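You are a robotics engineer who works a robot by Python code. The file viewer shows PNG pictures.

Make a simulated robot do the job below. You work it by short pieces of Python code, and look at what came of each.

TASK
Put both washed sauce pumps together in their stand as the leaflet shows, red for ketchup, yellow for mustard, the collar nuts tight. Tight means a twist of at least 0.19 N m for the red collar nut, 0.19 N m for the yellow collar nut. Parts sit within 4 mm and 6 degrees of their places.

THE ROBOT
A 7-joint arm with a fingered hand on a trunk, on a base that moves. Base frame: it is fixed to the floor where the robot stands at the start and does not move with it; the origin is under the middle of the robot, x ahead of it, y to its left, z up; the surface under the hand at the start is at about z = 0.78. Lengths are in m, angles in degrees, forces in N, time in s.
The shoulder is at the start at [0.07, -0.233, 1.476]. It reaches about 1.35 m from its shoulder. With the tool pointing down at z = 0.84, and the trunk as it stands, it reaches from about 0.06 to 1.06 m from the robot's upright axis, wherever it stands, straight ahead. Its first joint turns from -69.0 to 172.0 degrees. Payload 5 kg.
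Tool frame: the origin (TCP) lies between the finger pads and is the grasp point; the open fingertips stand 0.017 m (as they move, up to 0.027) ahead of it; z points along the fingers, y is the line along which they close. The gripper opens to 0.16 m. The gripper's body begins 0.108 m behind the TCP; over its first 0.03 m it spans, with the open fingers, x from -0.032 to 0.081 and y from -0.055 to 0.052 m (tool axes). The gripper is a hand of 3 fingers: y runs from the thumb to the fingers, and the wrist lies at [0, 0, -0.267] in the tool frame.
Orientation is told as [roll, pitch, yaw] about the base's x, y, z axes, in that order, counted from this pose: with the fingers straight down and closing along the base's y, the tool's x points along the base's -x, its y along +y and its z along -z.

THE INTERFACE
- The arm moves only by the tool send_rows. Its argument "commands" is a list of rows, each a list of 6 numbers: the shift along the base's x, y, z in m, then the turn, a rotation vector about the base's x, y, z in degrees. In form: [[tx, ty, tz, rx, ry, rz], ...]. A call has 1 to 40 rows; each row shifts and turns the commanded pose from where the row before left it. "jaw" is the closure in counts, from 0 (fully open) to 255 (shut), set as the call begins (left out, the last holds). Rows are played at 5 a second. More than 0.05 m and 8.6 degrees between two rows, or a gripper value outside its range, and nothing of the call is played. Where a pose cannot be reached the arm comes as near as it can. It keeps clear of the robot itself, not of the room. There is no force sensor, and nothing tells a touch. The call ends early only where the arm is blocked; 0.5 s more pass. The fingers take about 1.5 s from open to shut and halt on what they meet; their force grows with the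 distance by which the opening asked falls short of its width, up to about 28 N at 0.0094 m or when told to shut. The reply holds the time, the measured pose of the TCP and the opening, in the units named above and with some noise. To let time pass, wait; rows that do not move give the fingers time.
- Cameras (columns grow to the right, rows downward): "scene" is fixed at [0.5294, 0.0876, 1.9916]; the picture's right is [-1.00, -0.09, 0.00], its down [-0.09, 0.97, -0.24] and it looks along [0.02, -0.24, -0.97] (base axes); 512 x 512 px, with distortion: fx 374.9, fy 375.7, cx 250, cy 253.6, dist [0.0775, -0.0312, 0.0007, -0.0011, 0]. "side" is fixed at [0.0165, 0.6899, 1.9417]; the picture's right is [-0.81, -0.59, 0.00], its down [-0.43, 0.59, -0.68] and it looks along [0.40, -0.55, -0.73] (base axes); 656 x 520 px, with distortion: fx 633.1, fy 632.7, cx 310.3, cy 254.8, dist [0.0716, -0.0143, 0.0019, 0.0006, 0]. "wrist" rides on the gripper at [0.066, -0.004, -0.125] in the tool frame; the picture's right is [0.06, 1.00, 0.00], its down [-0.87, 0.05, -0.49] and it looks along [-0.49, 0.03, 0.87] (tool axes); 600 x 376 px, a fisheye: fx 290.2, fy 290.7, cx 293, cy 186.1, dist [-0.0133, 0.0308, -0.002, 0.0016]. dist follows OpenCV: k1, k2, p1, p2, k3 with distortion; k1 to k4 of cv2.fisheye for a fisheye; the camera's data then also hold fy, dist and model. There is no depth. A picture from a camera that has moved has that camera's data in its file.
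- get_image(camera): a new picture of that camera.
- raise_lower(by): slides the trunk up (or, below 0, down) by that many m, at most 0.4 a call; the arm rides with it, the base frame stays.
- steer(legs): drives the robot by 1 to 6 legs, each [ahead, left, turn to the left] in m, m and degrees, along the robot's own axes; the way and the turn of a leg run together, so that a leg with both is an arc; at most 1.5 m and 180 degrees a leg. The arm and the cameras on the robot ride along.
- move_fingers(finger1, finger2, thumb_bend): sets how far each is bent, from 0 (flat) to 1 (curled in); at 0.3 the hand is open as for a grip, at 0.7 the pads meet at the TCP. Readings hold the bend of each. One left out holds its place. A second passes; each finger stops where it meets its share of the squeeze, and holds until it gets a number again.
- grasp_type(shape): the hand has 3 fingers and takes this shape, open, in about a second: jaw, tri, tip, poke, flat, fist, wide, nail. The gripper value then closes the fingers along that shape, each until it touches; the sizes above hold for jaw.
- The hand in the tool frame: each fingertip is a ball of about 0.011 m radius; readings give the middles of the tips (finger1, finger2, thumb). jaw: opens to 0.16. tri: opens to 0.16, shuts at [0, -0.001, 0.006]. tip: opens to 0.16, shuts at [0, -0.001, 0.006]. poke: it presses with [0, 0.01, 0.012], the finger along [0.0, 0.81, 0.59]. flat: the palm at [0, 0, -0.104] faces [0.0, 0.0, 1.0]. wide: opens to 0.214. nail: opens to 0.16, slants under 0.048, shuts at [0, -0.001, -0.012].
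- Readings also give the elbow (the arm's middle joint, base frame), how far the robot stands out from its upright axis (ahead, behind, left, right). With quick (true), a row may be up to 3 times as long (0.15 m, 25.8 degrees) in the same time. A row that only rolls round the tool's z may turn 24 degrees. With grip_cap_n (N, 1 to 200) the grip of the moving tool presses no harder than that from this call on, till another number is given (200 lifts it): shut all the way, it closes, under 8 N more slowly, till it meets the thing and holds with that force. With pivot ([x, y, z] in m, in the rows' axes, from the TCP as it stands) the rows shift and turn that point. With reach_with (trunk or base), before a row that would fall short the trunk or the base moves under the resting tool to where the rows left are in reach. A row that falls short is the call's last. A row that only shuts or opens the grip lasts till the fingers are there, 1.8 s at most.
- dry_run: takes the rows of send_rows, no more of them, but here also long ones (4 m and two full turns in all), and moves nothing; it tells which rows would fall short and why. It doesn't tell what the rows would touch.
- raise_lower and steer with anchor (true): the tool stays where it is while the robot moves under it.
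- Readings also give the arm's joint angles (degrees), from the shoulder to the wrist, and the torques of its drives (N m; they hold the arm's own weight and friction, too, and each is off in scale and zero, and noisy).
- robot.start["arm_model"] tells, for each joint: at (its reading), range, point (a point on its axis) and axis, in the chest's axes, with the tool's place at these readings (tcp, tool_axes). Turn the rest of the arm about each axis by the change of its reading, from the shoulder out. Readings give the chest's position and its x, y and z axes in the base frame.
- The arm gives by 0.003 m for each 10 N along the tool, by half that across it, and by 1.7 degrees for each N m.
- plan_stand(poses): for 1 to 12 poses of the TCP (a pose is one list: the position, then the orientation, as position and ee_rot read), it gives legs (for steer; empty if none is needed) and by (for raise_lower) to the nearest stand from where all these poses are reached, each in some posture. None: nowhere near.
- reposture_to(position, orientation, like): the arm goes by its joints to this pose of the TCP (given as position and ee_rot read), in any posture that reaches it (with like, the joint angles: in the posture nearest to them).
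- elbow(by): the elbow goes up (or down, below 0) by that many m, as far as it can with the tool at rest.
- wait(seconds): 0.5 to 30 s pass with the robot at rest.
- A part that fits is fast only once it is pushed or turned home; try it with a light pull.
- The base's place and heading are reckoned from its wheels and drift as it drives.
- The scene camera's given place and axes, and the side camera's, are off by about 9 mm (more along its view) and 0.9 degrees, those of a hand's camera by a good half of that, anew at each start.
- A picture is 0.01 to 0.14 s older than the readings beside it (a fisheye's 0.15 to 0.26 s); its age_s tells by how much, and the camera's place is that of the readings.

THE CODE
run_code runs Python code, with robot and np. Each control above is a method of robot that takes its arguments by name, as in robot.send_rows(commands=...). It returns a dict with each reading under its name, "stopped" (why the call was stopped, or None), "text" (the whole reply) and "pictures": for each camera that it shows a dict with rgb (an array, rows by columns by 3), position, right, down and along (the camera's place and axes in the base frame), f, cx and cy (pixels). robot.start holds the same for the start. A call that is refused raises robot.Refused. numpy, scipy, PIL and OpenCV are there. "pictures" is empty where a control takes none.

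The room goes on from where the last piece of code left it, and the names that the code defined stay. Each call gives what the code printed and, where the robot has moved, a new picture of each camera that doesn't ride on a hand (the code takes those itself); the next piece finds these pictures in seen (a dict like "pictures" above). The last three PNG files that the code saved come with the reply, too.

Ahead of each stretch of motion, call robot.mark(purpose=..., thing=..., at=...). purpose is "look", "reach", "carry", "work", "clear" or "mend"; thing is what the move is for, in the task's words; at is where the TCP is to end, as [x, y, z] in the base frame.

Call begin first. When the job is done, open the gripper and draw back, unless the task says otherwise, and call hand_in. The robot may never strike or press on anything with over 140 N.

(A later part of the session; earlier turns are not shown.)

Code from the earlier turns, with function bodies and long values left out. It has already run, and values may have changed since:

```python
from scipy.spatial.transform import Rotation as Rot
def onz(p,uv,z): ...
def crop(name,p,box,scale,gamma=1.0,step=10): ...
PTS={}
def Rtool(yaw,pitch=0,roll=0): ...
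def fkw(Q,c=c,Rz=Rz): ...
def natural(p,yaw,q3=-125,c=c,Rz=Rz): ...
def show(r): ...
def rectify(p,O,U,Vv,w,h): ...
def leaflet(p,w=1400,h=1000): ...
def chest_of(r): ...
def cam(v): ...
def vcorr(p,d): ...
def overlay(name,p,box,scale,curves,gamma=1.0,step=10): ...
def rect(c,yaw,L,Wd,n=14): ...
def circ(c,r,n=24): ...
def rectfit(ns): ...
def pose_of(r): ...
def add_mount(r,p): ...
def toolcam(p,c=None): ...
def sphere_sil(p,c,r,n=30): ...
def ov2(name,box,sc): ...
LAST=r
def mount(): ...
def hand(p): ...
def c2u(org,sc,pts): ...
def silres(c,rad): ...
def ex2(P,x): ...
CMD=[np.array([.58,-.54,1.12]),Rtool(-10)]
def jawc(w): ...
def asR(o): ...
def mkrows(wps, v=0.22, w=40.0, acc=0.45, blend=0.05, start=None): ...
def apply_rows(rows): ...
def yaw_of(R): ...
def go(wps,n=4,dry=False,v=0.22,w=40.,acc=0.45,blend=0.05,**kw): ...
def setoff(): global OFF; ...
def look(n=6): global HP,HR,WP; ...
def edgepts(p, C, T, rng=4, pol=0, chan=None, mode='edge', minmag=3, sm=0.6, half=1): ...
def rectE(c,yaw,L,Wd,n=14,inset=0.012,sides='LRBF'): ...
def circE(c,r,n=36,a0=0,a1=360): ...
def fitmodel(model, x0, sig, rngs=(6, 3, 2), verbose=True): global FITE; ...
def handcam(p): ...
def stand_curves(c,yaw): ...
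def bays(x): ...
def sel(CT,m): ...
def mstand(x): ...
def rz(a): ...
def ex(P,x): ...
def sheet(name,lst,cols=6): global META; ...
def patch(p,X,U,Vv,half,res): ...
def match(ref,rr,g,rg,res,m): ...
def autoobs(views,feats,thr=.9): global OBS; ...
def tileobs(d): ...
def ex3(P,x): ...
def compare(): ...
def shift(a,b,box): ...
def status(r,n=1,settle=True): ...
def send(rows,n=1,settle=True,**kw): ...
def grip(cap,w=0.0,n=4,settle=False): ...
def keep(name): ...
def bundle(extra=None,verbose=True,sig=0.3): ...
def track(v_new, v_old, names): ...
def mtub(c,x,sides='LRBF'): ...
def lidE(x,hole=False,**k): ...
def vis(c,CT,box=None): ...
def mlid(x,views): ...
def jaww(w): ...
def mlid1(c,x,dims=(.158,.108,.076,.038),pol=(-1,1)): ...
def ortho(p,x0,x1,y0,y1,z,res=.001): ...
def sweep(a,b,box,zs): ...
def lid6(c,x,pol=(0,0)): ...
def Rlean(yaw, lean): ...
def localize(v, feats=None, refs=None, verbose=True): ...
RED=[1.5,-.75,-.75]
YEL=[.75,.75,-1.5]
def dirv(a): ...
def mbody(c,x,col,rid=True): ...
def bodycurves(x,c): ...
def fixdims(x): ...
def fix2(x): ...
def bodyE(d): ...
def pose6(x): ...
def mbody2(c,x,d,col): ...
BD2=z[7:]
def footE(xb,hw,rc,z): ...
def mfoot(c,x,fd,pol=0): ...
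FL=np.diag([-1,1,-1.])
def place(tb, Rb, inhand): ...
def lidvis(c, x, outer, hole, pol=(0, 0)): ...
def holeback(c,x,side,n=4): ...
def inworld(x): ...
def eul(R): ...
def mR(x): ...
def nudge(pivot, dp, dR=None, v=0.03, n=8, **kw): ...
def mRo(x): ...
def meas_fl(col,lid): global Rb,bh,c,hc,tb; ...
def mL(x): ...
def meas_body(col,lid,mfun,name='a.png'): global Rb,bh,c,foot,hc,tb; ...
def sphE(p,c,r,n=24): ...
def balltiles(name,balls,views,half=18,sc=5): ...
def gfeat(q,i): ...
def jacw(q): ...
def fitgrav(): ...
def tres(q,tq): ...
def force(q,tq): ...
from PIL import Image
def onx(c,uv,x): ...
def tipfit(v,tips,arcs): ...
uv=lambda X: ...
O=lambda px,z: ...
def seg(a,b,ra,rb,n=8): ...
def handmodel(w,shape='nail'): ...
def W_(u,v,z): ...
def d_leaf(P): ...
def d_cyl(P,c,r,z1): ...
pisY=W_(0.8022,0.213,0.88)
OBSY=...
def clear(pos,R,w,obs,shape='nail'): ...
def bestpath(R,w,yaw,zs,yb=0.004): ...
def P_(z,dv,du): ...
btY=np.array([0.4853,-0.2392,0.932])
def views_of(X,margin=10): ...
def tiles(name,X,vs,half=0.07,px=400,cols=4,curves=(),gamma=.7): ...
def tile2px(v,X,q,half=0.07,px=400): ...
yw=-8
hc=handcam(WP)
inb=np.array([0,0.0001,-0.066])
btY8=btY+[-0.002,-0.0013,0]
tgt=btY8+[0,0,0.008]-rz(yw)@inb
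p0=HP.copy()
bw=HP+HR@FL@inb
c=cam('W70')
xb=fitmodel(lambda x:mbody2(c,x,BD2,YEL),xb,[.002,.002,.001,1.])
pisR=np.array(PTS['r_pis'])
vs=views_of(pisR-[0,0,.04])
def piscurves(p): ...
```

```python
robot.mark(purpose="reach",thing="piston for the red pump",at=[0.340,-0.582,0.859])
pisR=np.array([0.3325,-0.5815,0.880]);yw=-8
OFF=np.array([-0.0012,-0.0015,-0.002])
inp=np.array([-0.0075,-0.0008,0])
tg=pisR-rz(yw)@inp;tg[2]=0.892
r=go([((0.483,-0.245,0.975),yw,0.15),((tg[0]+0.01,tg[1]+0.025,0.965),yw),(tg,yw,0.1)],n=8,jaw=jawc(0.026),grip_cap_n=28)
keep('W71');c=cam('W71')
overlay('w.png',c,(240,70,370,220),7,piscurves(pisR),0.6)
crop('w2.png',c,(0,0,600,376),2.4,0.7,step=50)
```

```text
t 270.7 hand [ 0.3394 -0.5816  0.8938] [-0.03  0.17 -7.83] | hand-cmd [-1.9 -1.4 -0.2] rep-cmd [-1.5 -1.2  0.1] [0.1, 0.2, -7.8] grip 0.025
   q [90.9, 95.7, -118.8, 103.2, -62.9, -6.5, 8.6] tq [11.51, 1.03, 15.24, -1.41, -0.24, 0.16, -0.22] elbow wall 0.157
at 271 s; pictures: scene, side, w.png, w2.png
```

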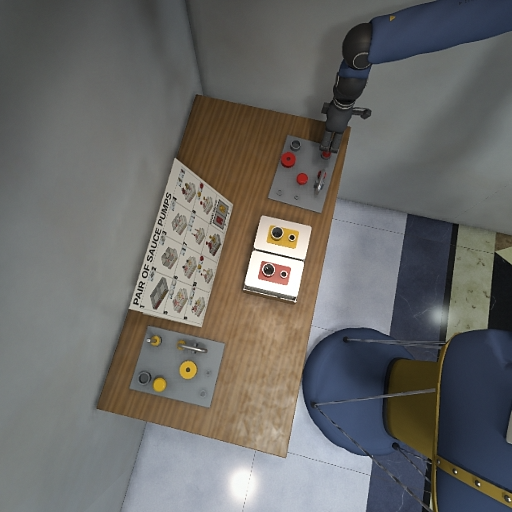

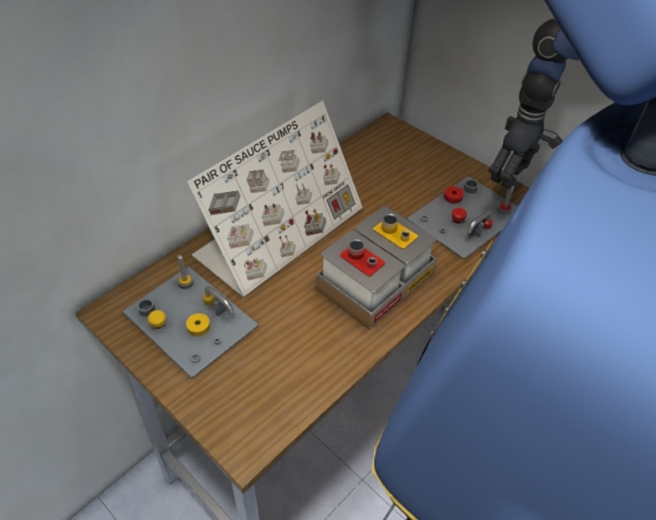

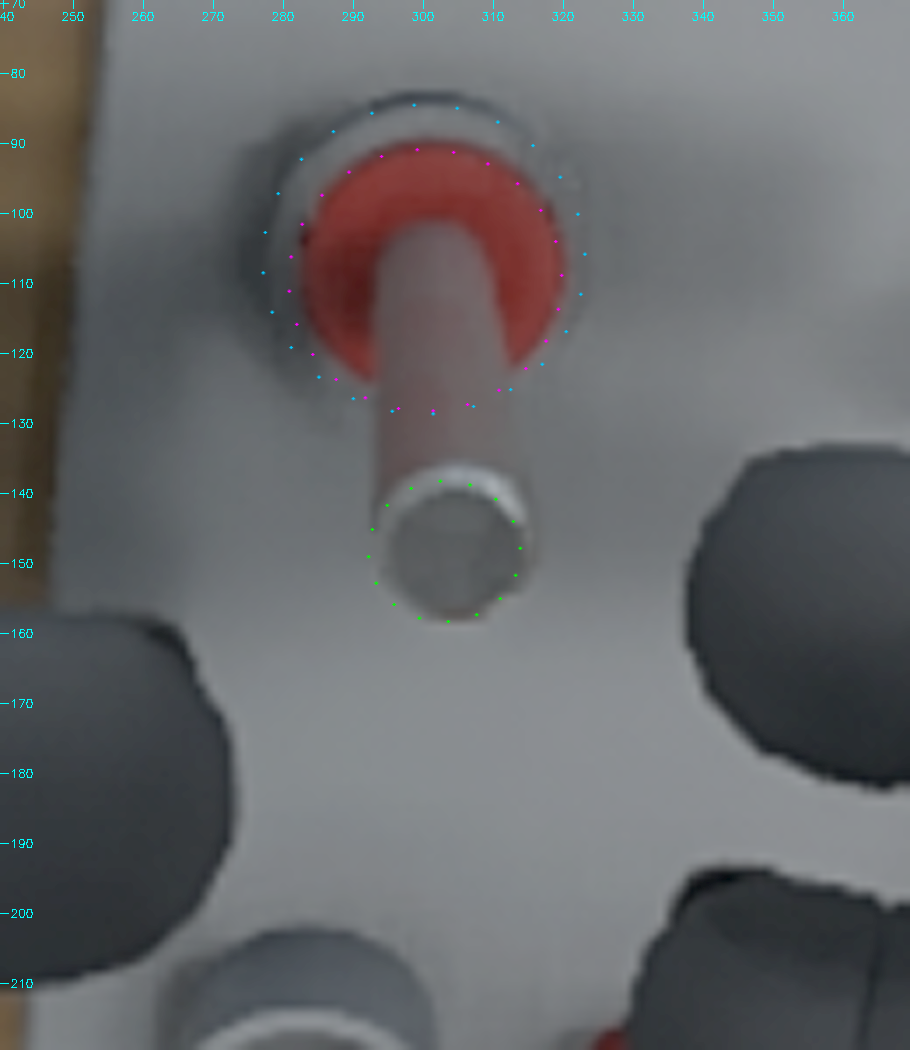

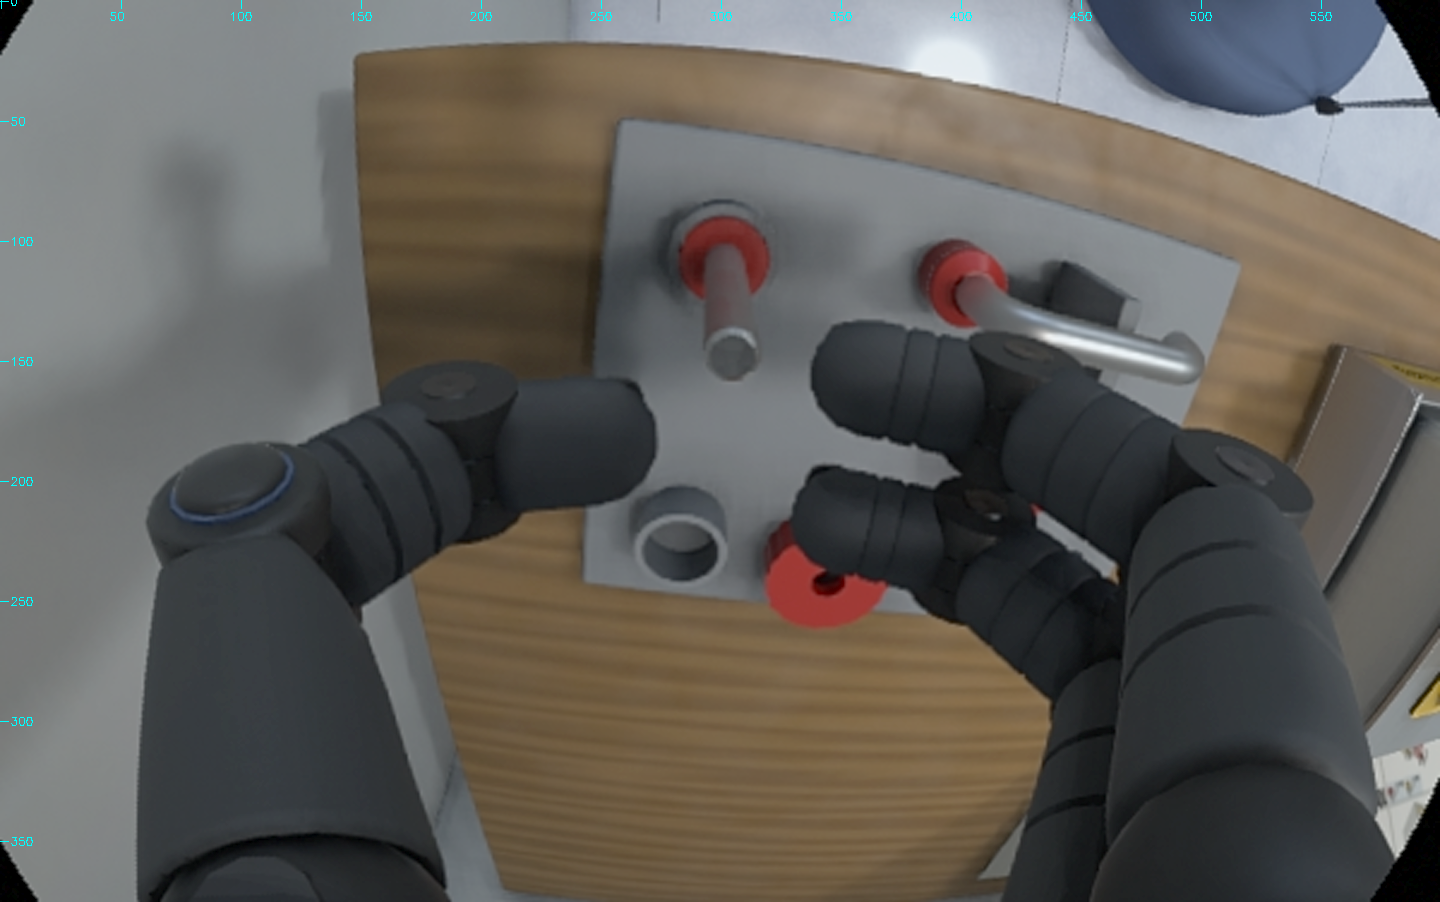

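```python
O=lambda px,z:np.array(onz(c,px,z)).reshape(-1)
t_=O((304.5,149),0.880);h_=O((301.5,108),0.801);print(t_,h_)
setoff()
tg=0.7*t_+0.3*h_-rz(yw)@inp;tg[2]=0.859;print(tg-HP)
r=go([(tg,yw,0.05)],n=8,acc=0.25)
keep('W72');hc=handcam(WP)
overlay('w.png',hc,(240,85,370,215),7,[circ(inp+[0,0,0.880-HP[2]],0.0048,16),circ(inp+[0,0,0.801-HP[2]],0.0141)],0.6)
```

```text
[ 0.3329 -0.5807  0.88  ] [ 0.3317 -0.5805  0.801 ]
[ 0.0007  0.0007 -0.0348]
t 272.6 hand [ 0.3401 -0.5807  0.8577] [-0.04  0.28 -7.93] | hand-cmd [-1.8 -1.1 -1.5] rep-cmd [-0.7 -0.8 -0.7] [0.1, 0.2, -7.8] grip 0.025
   q [87.9, 93.4, -121.0, 101.4, -57.5, -6.3, 8.7] tq [12.46, 2.04, 14.91, -1.46, -0.01, 0.23, -0.21] elbow wall 0.158
at 273 s; pictures: scene, side, w.png
```

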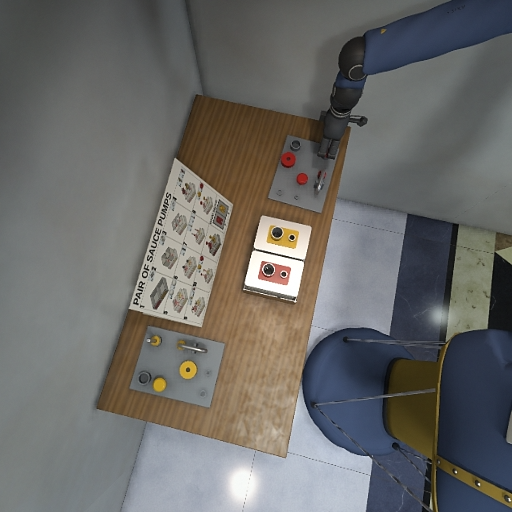

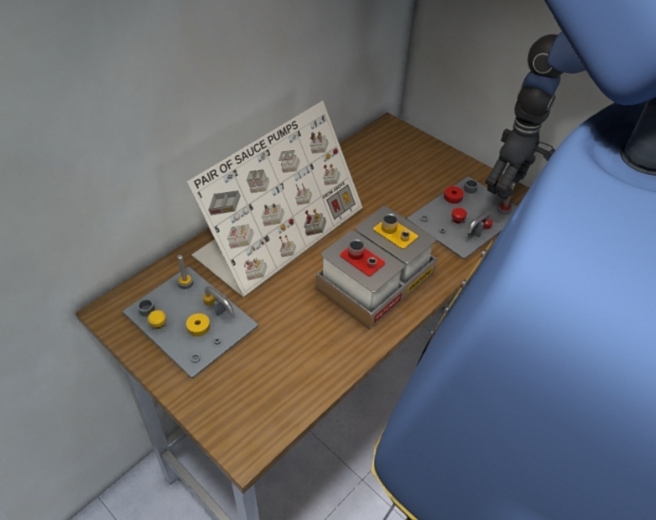

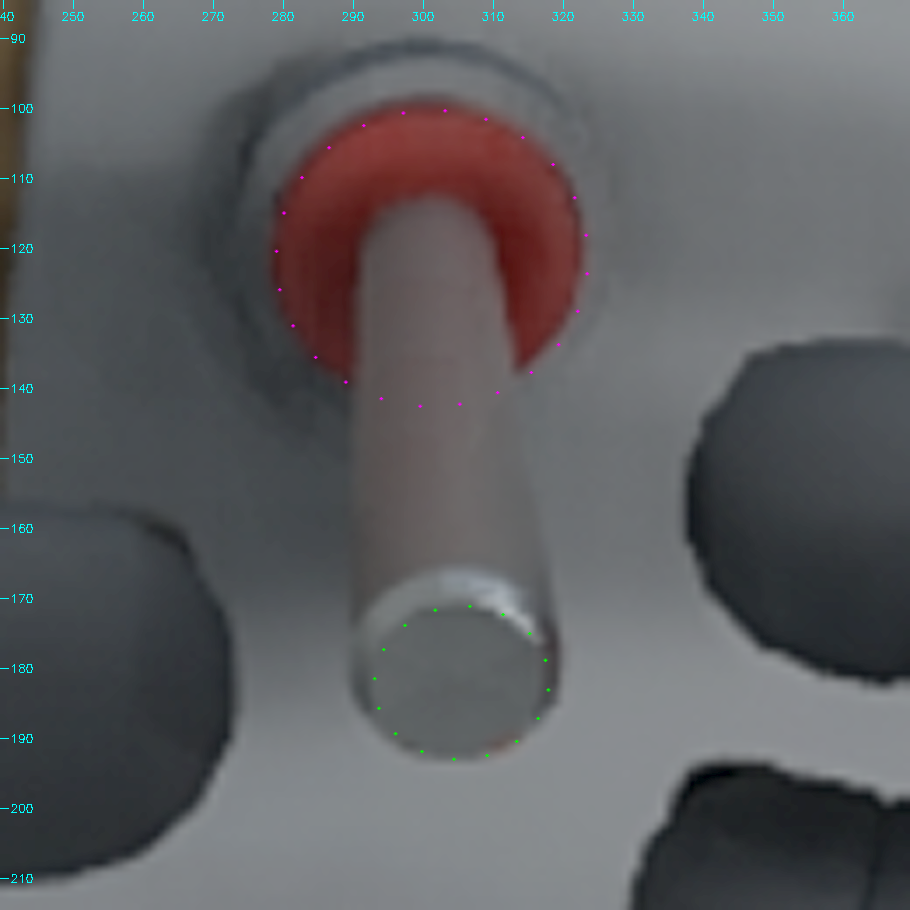

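```python
r=send([[0]*6,[0]*6],6,settle=True,jaw=255,grip_cap_n=6)
print(LAST['fingertips'],LAST['grip_width'])
hc=handcam(WP)
a=overlay(None,hc,(255,85,355,215),7,[circ(inp+[0,0,0.0223],0.0048,16),circ(inp+[0,0,-0.0567],0.0141)],0.6)
assert abs(LAST['fingertips'][0][1]-LAST['fingertips'][2][1]-0.028)<0.004
robot.mark(purpose="carry",thing="piston for the red pump",at=[0.507,-0.128,0.971])
r=send(mkrows([(CMD[0]+[0,0,0.018],CMD[1],0.035),(CMD[0]+[0,0,0.05],CMD[1],0.1)],acc=.25),8)
print(LAST['fingertips'],LAST['grip_width'])
keep('W73');hc=handcam(WP)
b=overlay(None,hc,(255,85,355,215),7,[circ(inp+[0,0,0.0223],0.0048,16),circ(inp+[0,0,-0.0567],0.0141)],0.6)
Image.fromarray(np.hstack([a,b])).save('w.png')
```

```text
t 274.9 hand [ 0.3401 -0.5806  0.8578] [-0.01  0.29 -7.95] | hand-cmd [-1.9 -1.1 -1.4] rep-cmd [-0.6 -0.7 -0.7] [0.1, 0.2, -7.8] grip 0.0019
   q [87.9, 93.4, -121.0, 101.4, -57.5, -6.3, 8.7] tq [12.81, 1.62, 14.9, -1.6, -0.15, -0.01, -0.24] elbow wall 0.158 
[[0.0147, 0.011, -0.0107], [-0.0147, 0.0076, -0.0132], [0.0001, -0.0161, -0.0128]] 0.0019
t 276.9 hand [ 0.3391 -0.5823  0.9077] [-0.    0.3  -7.96] | hand-cmd [-2.9 -2.8 -1.5] rep-cmd [-0.5 -1.5 -0.4] [0.1, 0.2, -7.8] grip 0.0019
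   q [89.4, 96.3, -115.4, 104.0, -64.8, -6.3, 8.9] tq [11.57, 1.5, 15.94, -1.06, -0.15, 0.18, -0.26] elbow wall 0.154 
[[0.0147, 0.011, -0.0107], [-0.0147, 0.0076, -0.0132], [0.0001, -0.0161, -0.0128]] 0.0019
at 277 s; pictures: scene, side, w.png
```

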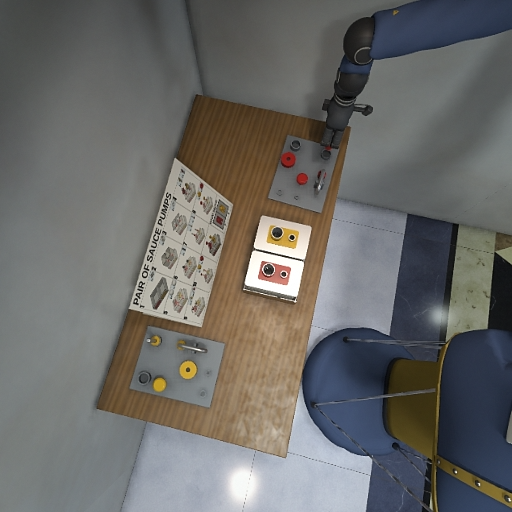

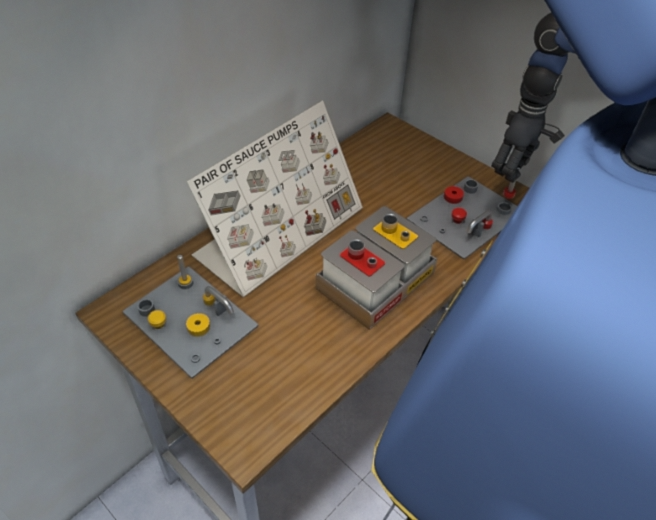

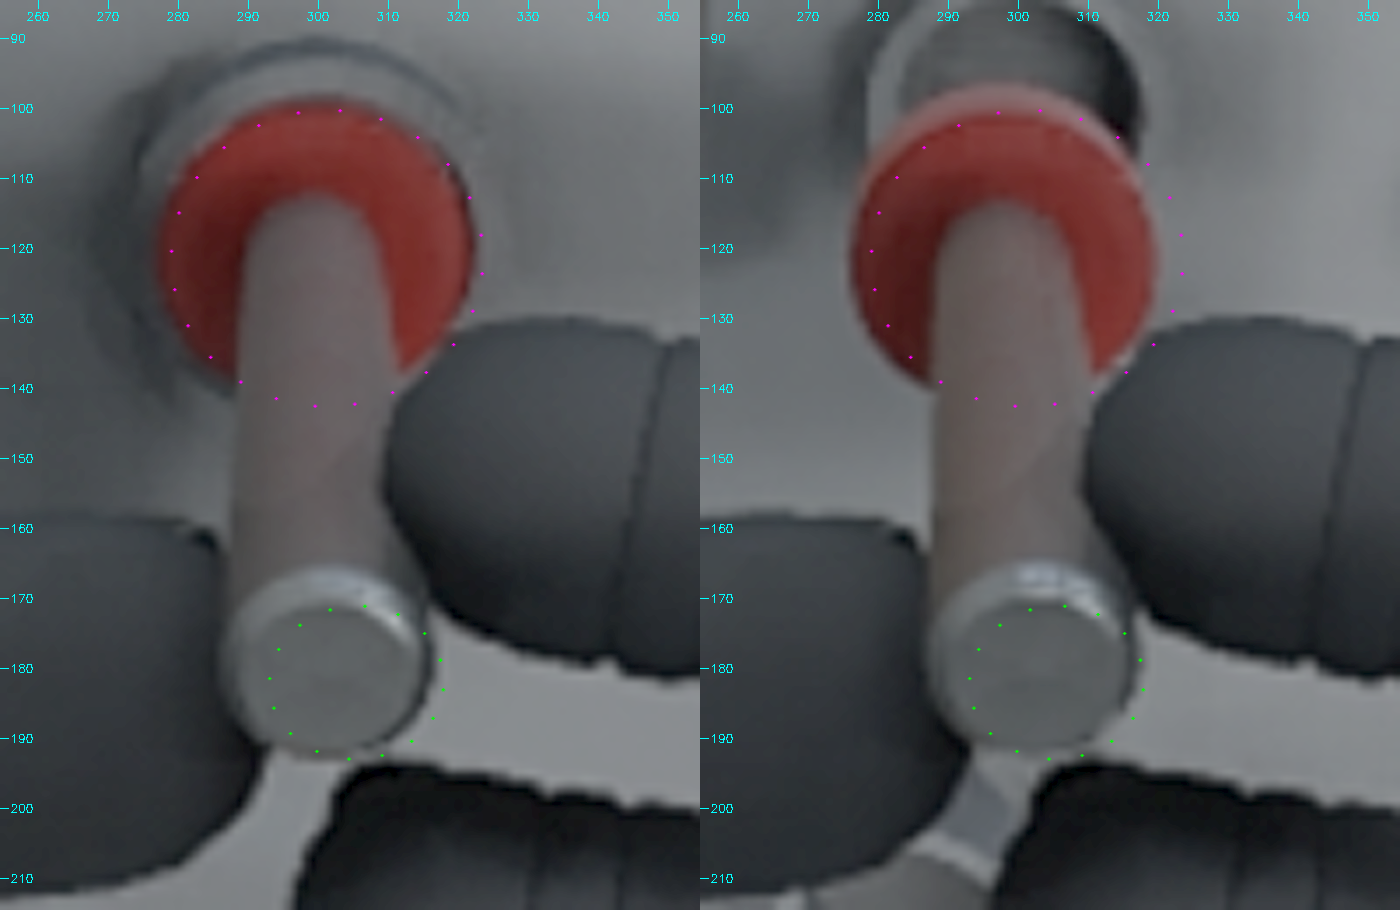

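```python
def pis_in_hand(hc,toppx,headpx,zt,L=0.079,H=0.018):
    t=np.array(onz(hc,toppx,zt)).reshape(-1);h=np.array(onz(hc,headpx,zt-L)).reshape(-1);return t,h,h+(h-t)*H/L
t_,h_,inb=pis_in_hand(hc,(302,181.3),(298,121.5),0.0223);print(t_,h_,inb)
btR8=np.array([0.4992,-0.128,0.932])
OFF=np.array([-0.0012,-0.0012,-0.0015])
tgt=btR8+[0,0,0.007]-rz(yw)@inb
r=go([((0.345,-0.56,1.035),yw),(tgt+[-0.006,-0.02,0.028],yw),(tgt,yw,0.06)],n=8,v=0.2,acc=0.3)
print(LAST['fingertips'],LAST['grip_width'])
keep('W74');c=cam('W74');hc=handcam(WP)
xb=fitmodel(lambda x:mbody2(c,x,BD2,RED),np.r_[btR8,172.1],[.002,.002,.001,1.])
hw=lambda p:HP+HR@FL@p
print('diff',(xb[:3]-hw(inb))*1000)
overlay('w.png',c,(255,80,355,215),8,[circ(xb[:3],0.0179,48),circ(hw(h_),0.0141),circ(hw(t_),0.0048,16)],0.6)
```

```text
[-0.0078 -0.0021  0.0223] [-0.0076 -0.0028 -0.0567] [-0.0075 -0.003  -0.0747]
t 281.9 hand [ 0.5074 -0.1266  1.0163] [ 0.01  0.23 -7.9 ] | hand-cmd [-0.8 -1.7  1.1] rep-cmd [ 1.1 -1.8  2.5] [0.1, 0.2, -7.8] grip 0.0013
   q [84.9, 57.8, -98.0, 129.5, -82.3, -10.0, 73.7] tq [33.85, 3.42, 15.29, -0.06, -0.14, 0.12, -0.33] elbow wall 0.282 
[[0.0147, 0.011, -0.0107], [-0.0147, 0.0076, -0.0132], [0.0001, -0.0161, -0.0128]] 0.0013
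fit [  0.4992  -0.1277   0.9325 172.0863] n [33, 24, 23, 24, 24] med res 0.19 sd [0.0001 0.0001 0.0004 0.0953]
diff [-0.0578  0.8139 -9.186 ]
at 282 s; pictures: scene, side, w.png
```

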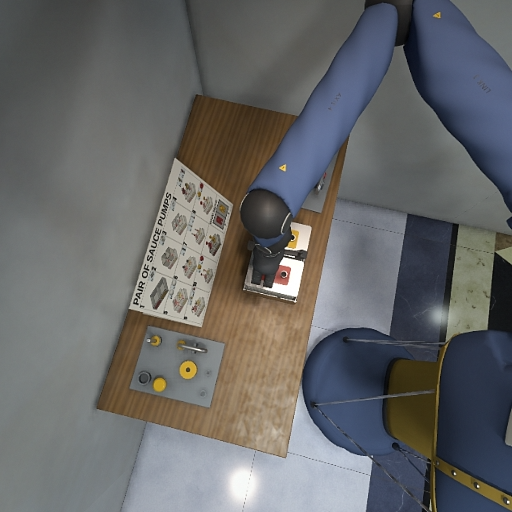

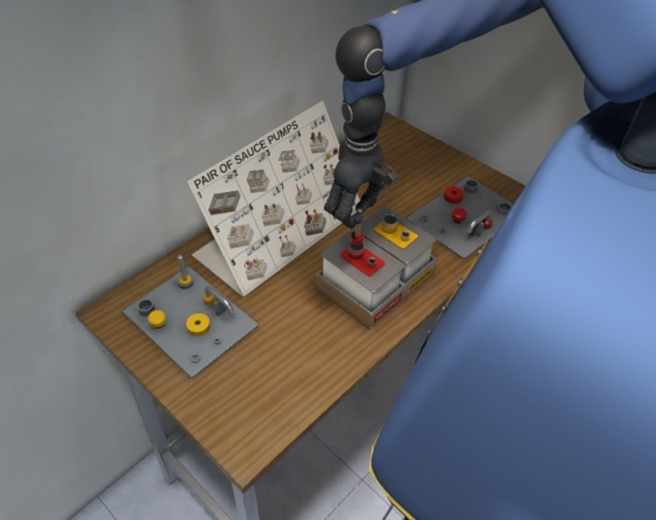

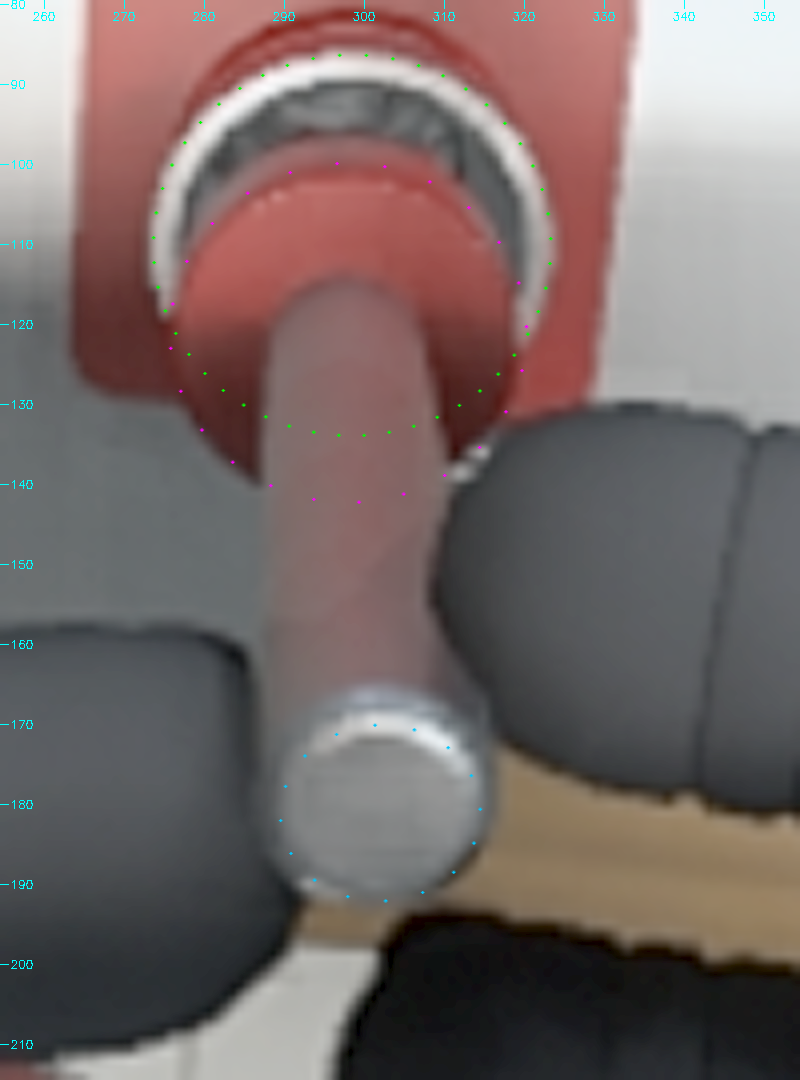

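```python
r=send(mkrows([(CMD[0]+[0.0001,0.0008,-0.007],CMD[1])],v=0.025,acc=.15),8)
keep('W75');c=cam('W75')
xb=fitmodel(lambda x:mbody2(c,x,BD2,RED),xb,[.002,.002,.001,1.])
print('diff',(xb[:3]-hw(inb))*1000)
overlay('w.png',c,(260,80,340,150),12,[circ(xb[:3],0.0179,48),circ(hw(h_),0.0141),circ(hw(inb),0.0141)],0.6)
```

```text
t 283.5 hand [ 0.5072 -0.1267  1.0066] [-0.02  0.28 -7.9 ] | hand-cmd [-1.1 -2.6 -1.6] rep-cmd [-0.5 -2.   0.8] [0.1, 0.2, -7.8] grip 0.0013
   q [89.7, 57.1, -104.9, 129.5, -78.5, -9.7, 74.0] tq [33.69, 1.28, 14.76, -0.02, -0.18, 0.25, -0.29] elbow wall 0.287 
fit [  0.499   -0.1288   0.9313 172.1209] n [34, 23, 22, 24, 24] med res 0.19 sd [0.0001 0.0001 0.0003 0.0889]
diff [-0.055  -0.1911 -0.5953]
at 283 s; pictures: scene, side, w.png
```

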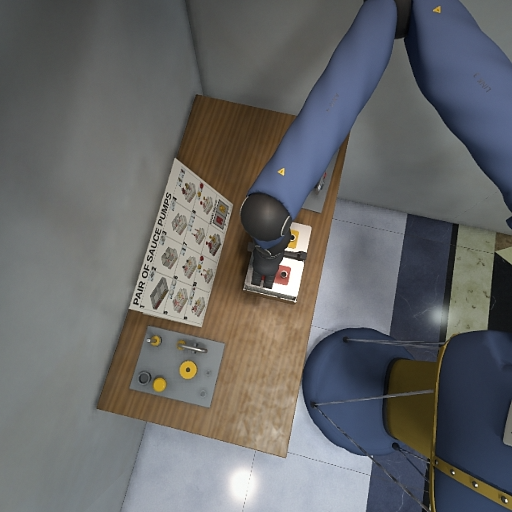

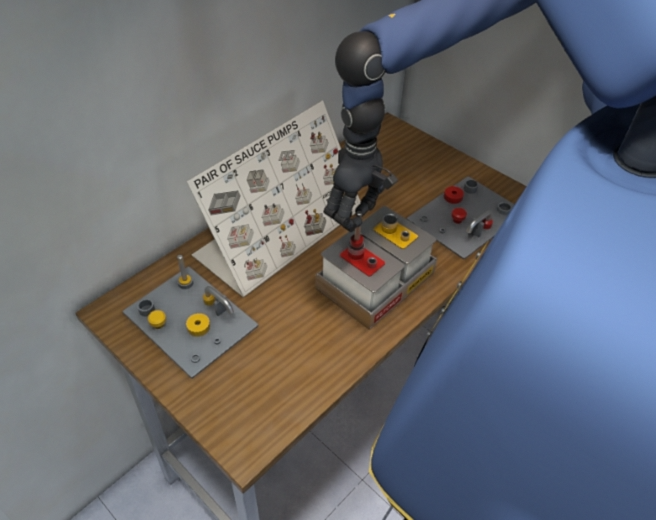

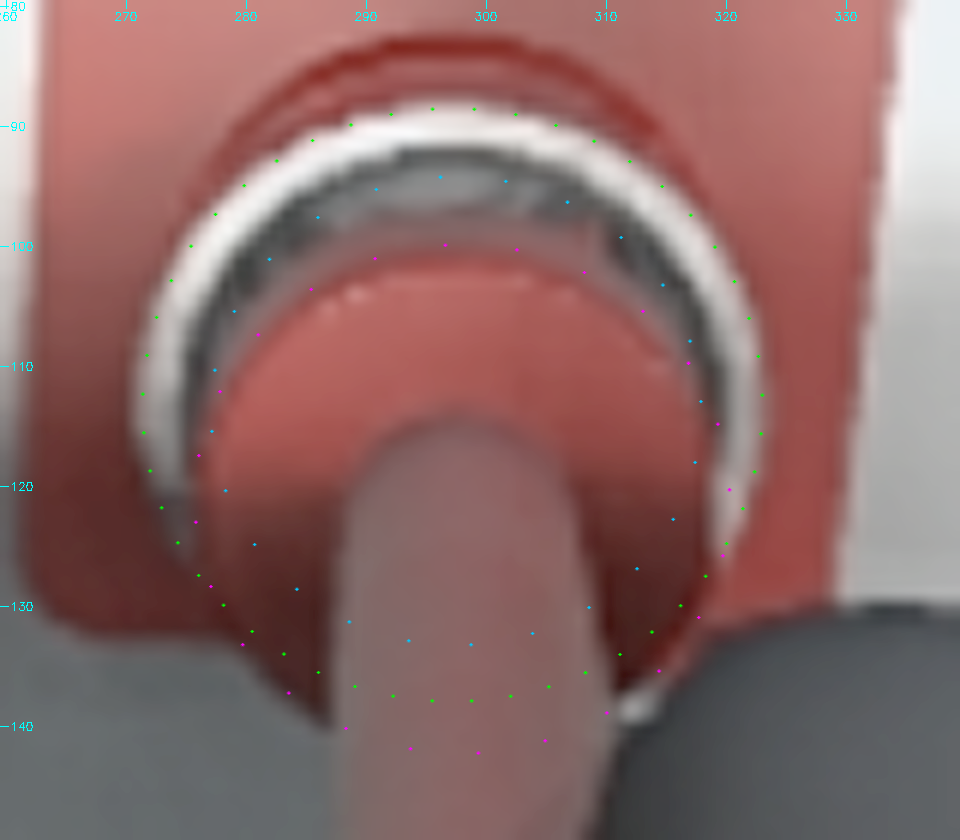

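```python
r=send([[-0.0002,0,-0.002,0,0,0],[0,0,-0.002,0,0,0],[0,0,-0.003,0,0,0],[0,0,-0.004,0,0,0],[0,0,-0.005,0,0,0]],8)
keep('W76');c=cam('W76')
xb=fitmodel(lambda x:mbody2(c,x,BD2,RED),xb,[.002,.002,.001,1.])
print('diff',(xb[:3]-hw(inb))*1000,LAST['fingertips'])
overlay('w.png',c,(255,80,355,215),8,[circ(xb[:3],0.0179,48),circ(hw(h_),0.0141),circ(hw(t_),0.0048,16)],0.6)
```

```text
t 285.2 hand [ 0.5066 -0.1267  0.9922] [-0.01  0.29 -7.88] | hand-cmd [-1.5 -2.6 -0. ] rep-cmd [-0.9 -0.4  0.7] [0.1, 0.2, -7.8] grip 0.0013
   q [91.2, 56.5, -108.6, 129.0, -75.8, -10.6, 73.6] tq [35.07, 0.27, 14.19, -0.25, -0.1, 0.21, -0.24] elbow wall 0.290 
fit [  0.4993  -0.1291   0.9326 172.1099] n [32, 26, 28, 24, 24] med res 0.19 sd [0.0001 0.     0.0003 0.0905]
diff [ 0.9328 -0.4449 15.1263] [[0.0147, 0.011, -0.0107], [-0.0147, 0.0076, -0.0132], [0.0001, -0.0161, -0.0128]]
at 285 s; pictures: scene, side, w.png
```

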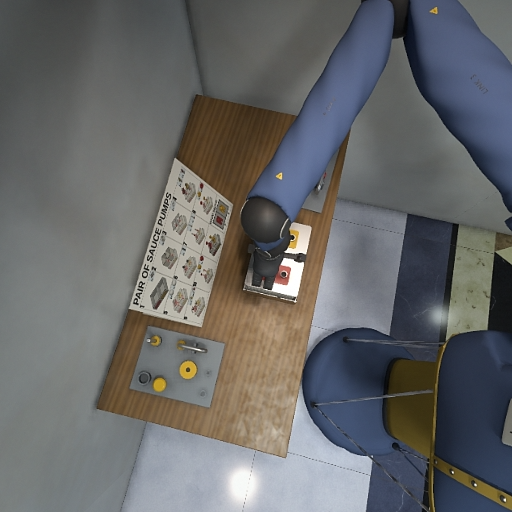

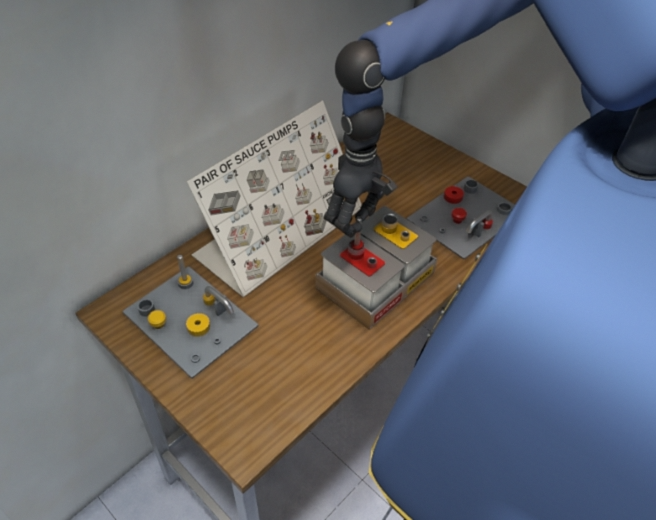

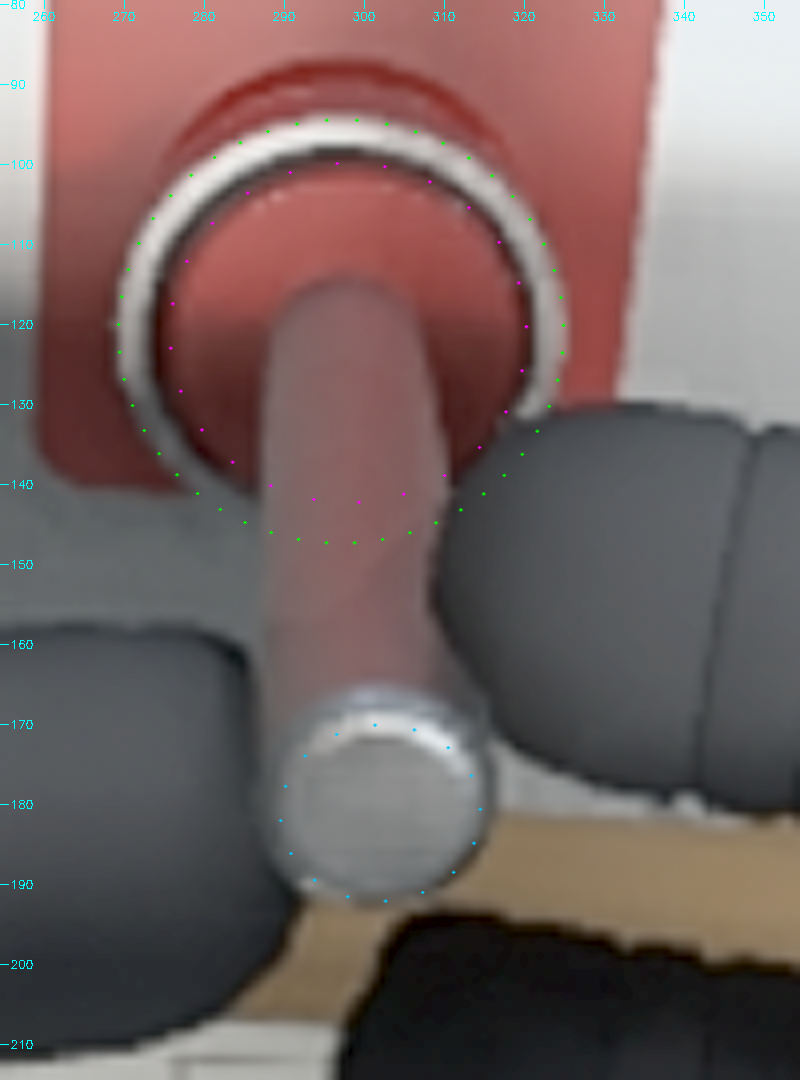

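```python
r=send(mkrows([(CMD[0]+[0.0005,-0.0006,-0.022],CMD[1])],v=0.035,acc=.2),3,settle=False)
robot.mark(purpose="clear",thing="piston for the red pump",at=[0.507,-0.127,0.970])
r=send([[0]*6],8,settle=True,jaw=jawc(0.026))
keep('W77');c=cam('W77')
xb=fitmodel(lambda x:mbody2(c,x,BD2,RED),xb,[.002,.002,.001,1.])
overlay('w.png',c,(255,80,355,215),8,[circ(xb[:3],0.0179,48),circ(xb[:3]+[0,0,0.059],0.0048,16),circ(xb[:3]+[0,0,-0.020],0.0141)],0.6)
OBS2={'leaf':d_leaf,'sock':OBSY['sock'],'pipe':OBSY['pipe']}
for yaw in (-8,-30,-45,-60,-75,-90):
    R=Rtool(yaw);fin=pisY-rz(yaw)@inp
    print(yaw,[clear(np.r_[fin[:2],z],R,0.026,OBS2)['leaf'] for z in (0.859,0.87,0.88,0.895,0.91,0.93,0.96,1.0)])
```

```text
t 286.6 hand [ 0.5061 -0.1274  0.9695] [ 0.06  0.25 -7.91] | hand-cmd [-2.5 -2.7 -0.7] rep-cmd [-1.3 -1.8 -0. ] [0.1, 0.2, -7.8] grip 0.0013
   q [92.1, 55.4, -113.9, 127.5, -71.4, -12.4, 72.4] tq [34.09, -0.62, 14.33, 0.87, -0.05, 0.17, -0.2] elbow wall 0.296 
t 288.6 hand [ 0.5062 -0.127   0.9698] [ 0.04  0.26 -7.89] | hand-cmd [-2.5 -2.4 -0.4] rep-cmd [-1.2 -1.4  0.3] [0.1, 0.2, -7.8] grip 0.0253
   q [92.1, 55.4, -113.9, 127.5, -71.5, -12.4, 72.4] tq [35.78, -0.04, 13.33, 0.81, -0.11, 0.16, -0.27] elbow wall 0.295 
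fit [  0.4982  -0.1286   0.9323 172.1182] n [34, 27, 21, 24, 24] med res 0.16 sd [0.0001 0.     0.0002 0.0752]
-8 [16.7, 15.2, 14.5, 10.4, 5.4, -1.2, -7.5, 3.2]
-30 [11.4, 7.2, 3.4, -2.3, -5.7, -5.1, 3.7, 16.0]
-45 [5.4, 2.4, 0.7, 0.3, 1.8, 6.8, 14.6, 25.6]
-60 [10.2, 10.0, 10.3, 12.2, 15.3, 19.4, 25.5, 36.3]
-75 [22.8, 23.4, 24.6, 26.8, 28.9, 31.9, 36.8, 45.1]
-90 [23.5, 26.1, 27.3, 28.1, 29.8, 32.6, 39.0, 42.9]
at 289 s; pictures: scene, side, w.png
```

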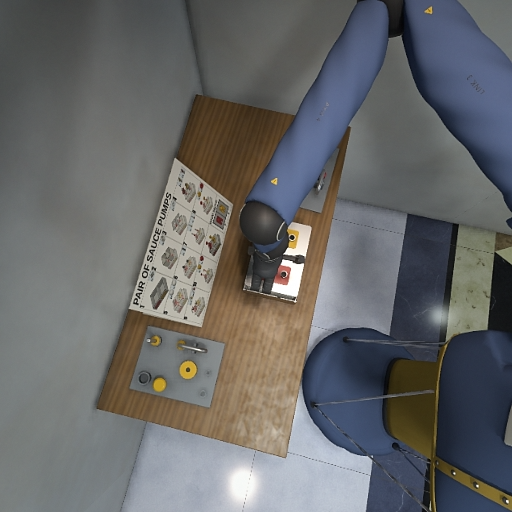

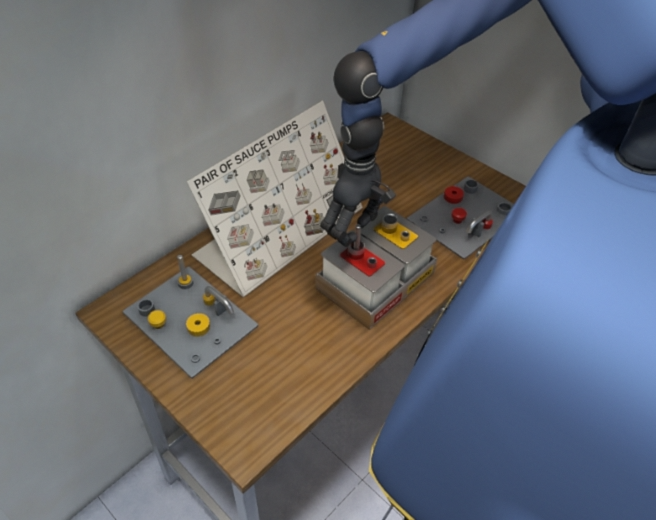

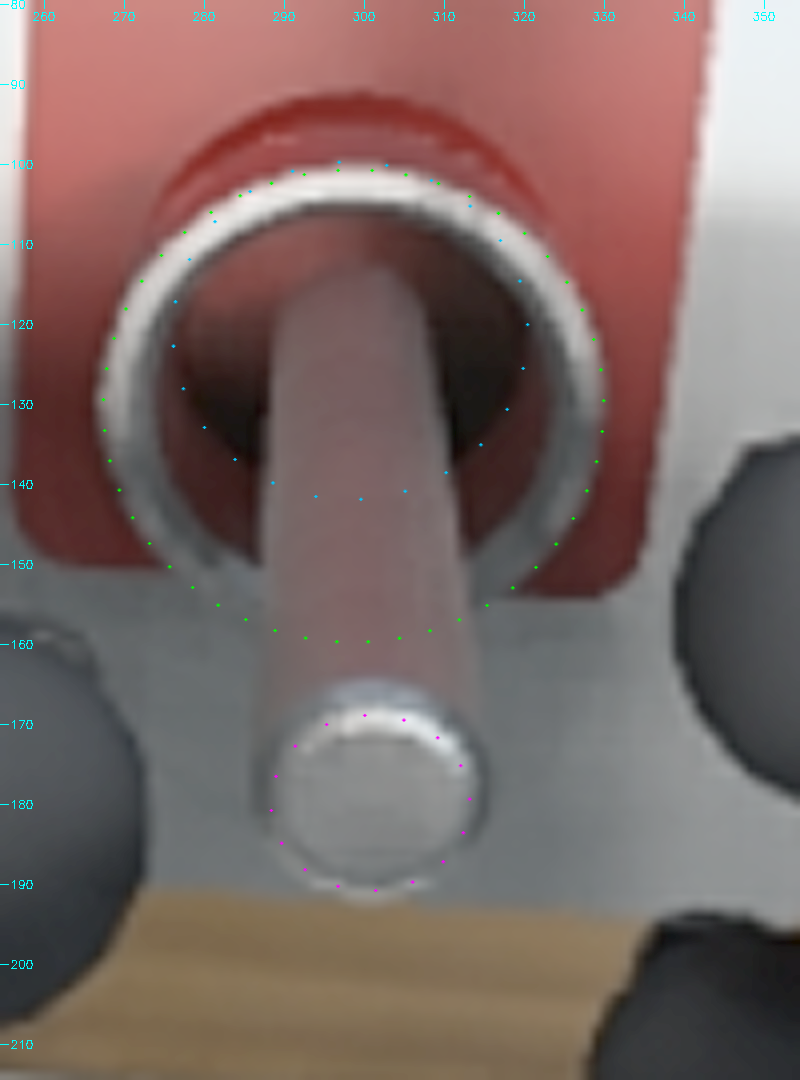

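```python
def pathclear(wps,w,obs,shape='nail',**kw):
    rows=mkrows([(np.array(x[0],float)-OFF,)+tuple(x[1:]) for x in wps],**kw);p=CMD[0].copy();R=CMD[1].copy();out={}
    for r_ in rows:
        for k in range(2):
            p=p+r_[:3]/2;R=Rot.from_rotvec(np.radians(r_[3:]/2)).as_matrix()@R
            for n,v in clear(p+OFF,R,w,obs,shape).items(): out[n]=min(out.get(n,1e9),v)
    return out
robot.mark(purpose="reach",thing="piston for the yellow pump",at=[0.8245,0.090,0.859])
yw=-75
OFF=np.array([-0.0012,-0.0012,-0.0015])
tg=pisY+[-0.001,-0.0005,0]-rz(yw)@inp;tg[2]=0.892
wps=[((0.506,-0.127,1.0),-8,0.1),((0.512,-0.12,1.03),-10),((0.66,0.13,1.01),-50),(tg+[-0.005,0.015,0.06],yw),(tg,yw,0.1)]
OBS3={'leaf':d_leaf,'rodY':OBSY['rod'],'rodR':lambda P:d_cyl(P,btR8,.006,.991)}
print(pathclear(wps,0.026,OBS3))
r=go(wps,n=8)
keep('W78');c=cam('W78')
def piscurves(p): return [circ(np.r_[p[:2],0.880],0.0048,16),circ(np.r_[p[:2],0.801],0.0141)]
overlay('w.png',c,(240,70,370,220),7,piscurves(pisY),0.6)
crop('w2.png',c,(0,0,600,376),2.4,0.7,step=50)
```

```text
{'leaf': 26.0, 'rodY': 19.9, 'rodR': 5.5}
t 293.1 hand [0.8248 0.0912 0.8924] [ -0.22   0.05 -75.03] | hand-cmd [-2.1 -1.8 -1.1] rep-cmd [-1.2 -0.7  0.7] [-0.1, 0.0, -75.0] grip 0.0255
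   q [87.3, 17.3, -113.8, 78.3, -65.4, 2.0, 131.7] tq [56.1, 1.28, 15.25, -3.27, -0.09, 0.04, -0.3] elbow wall 0.615
at 293 s; pictures: scene, side, w.png, w2.png
```

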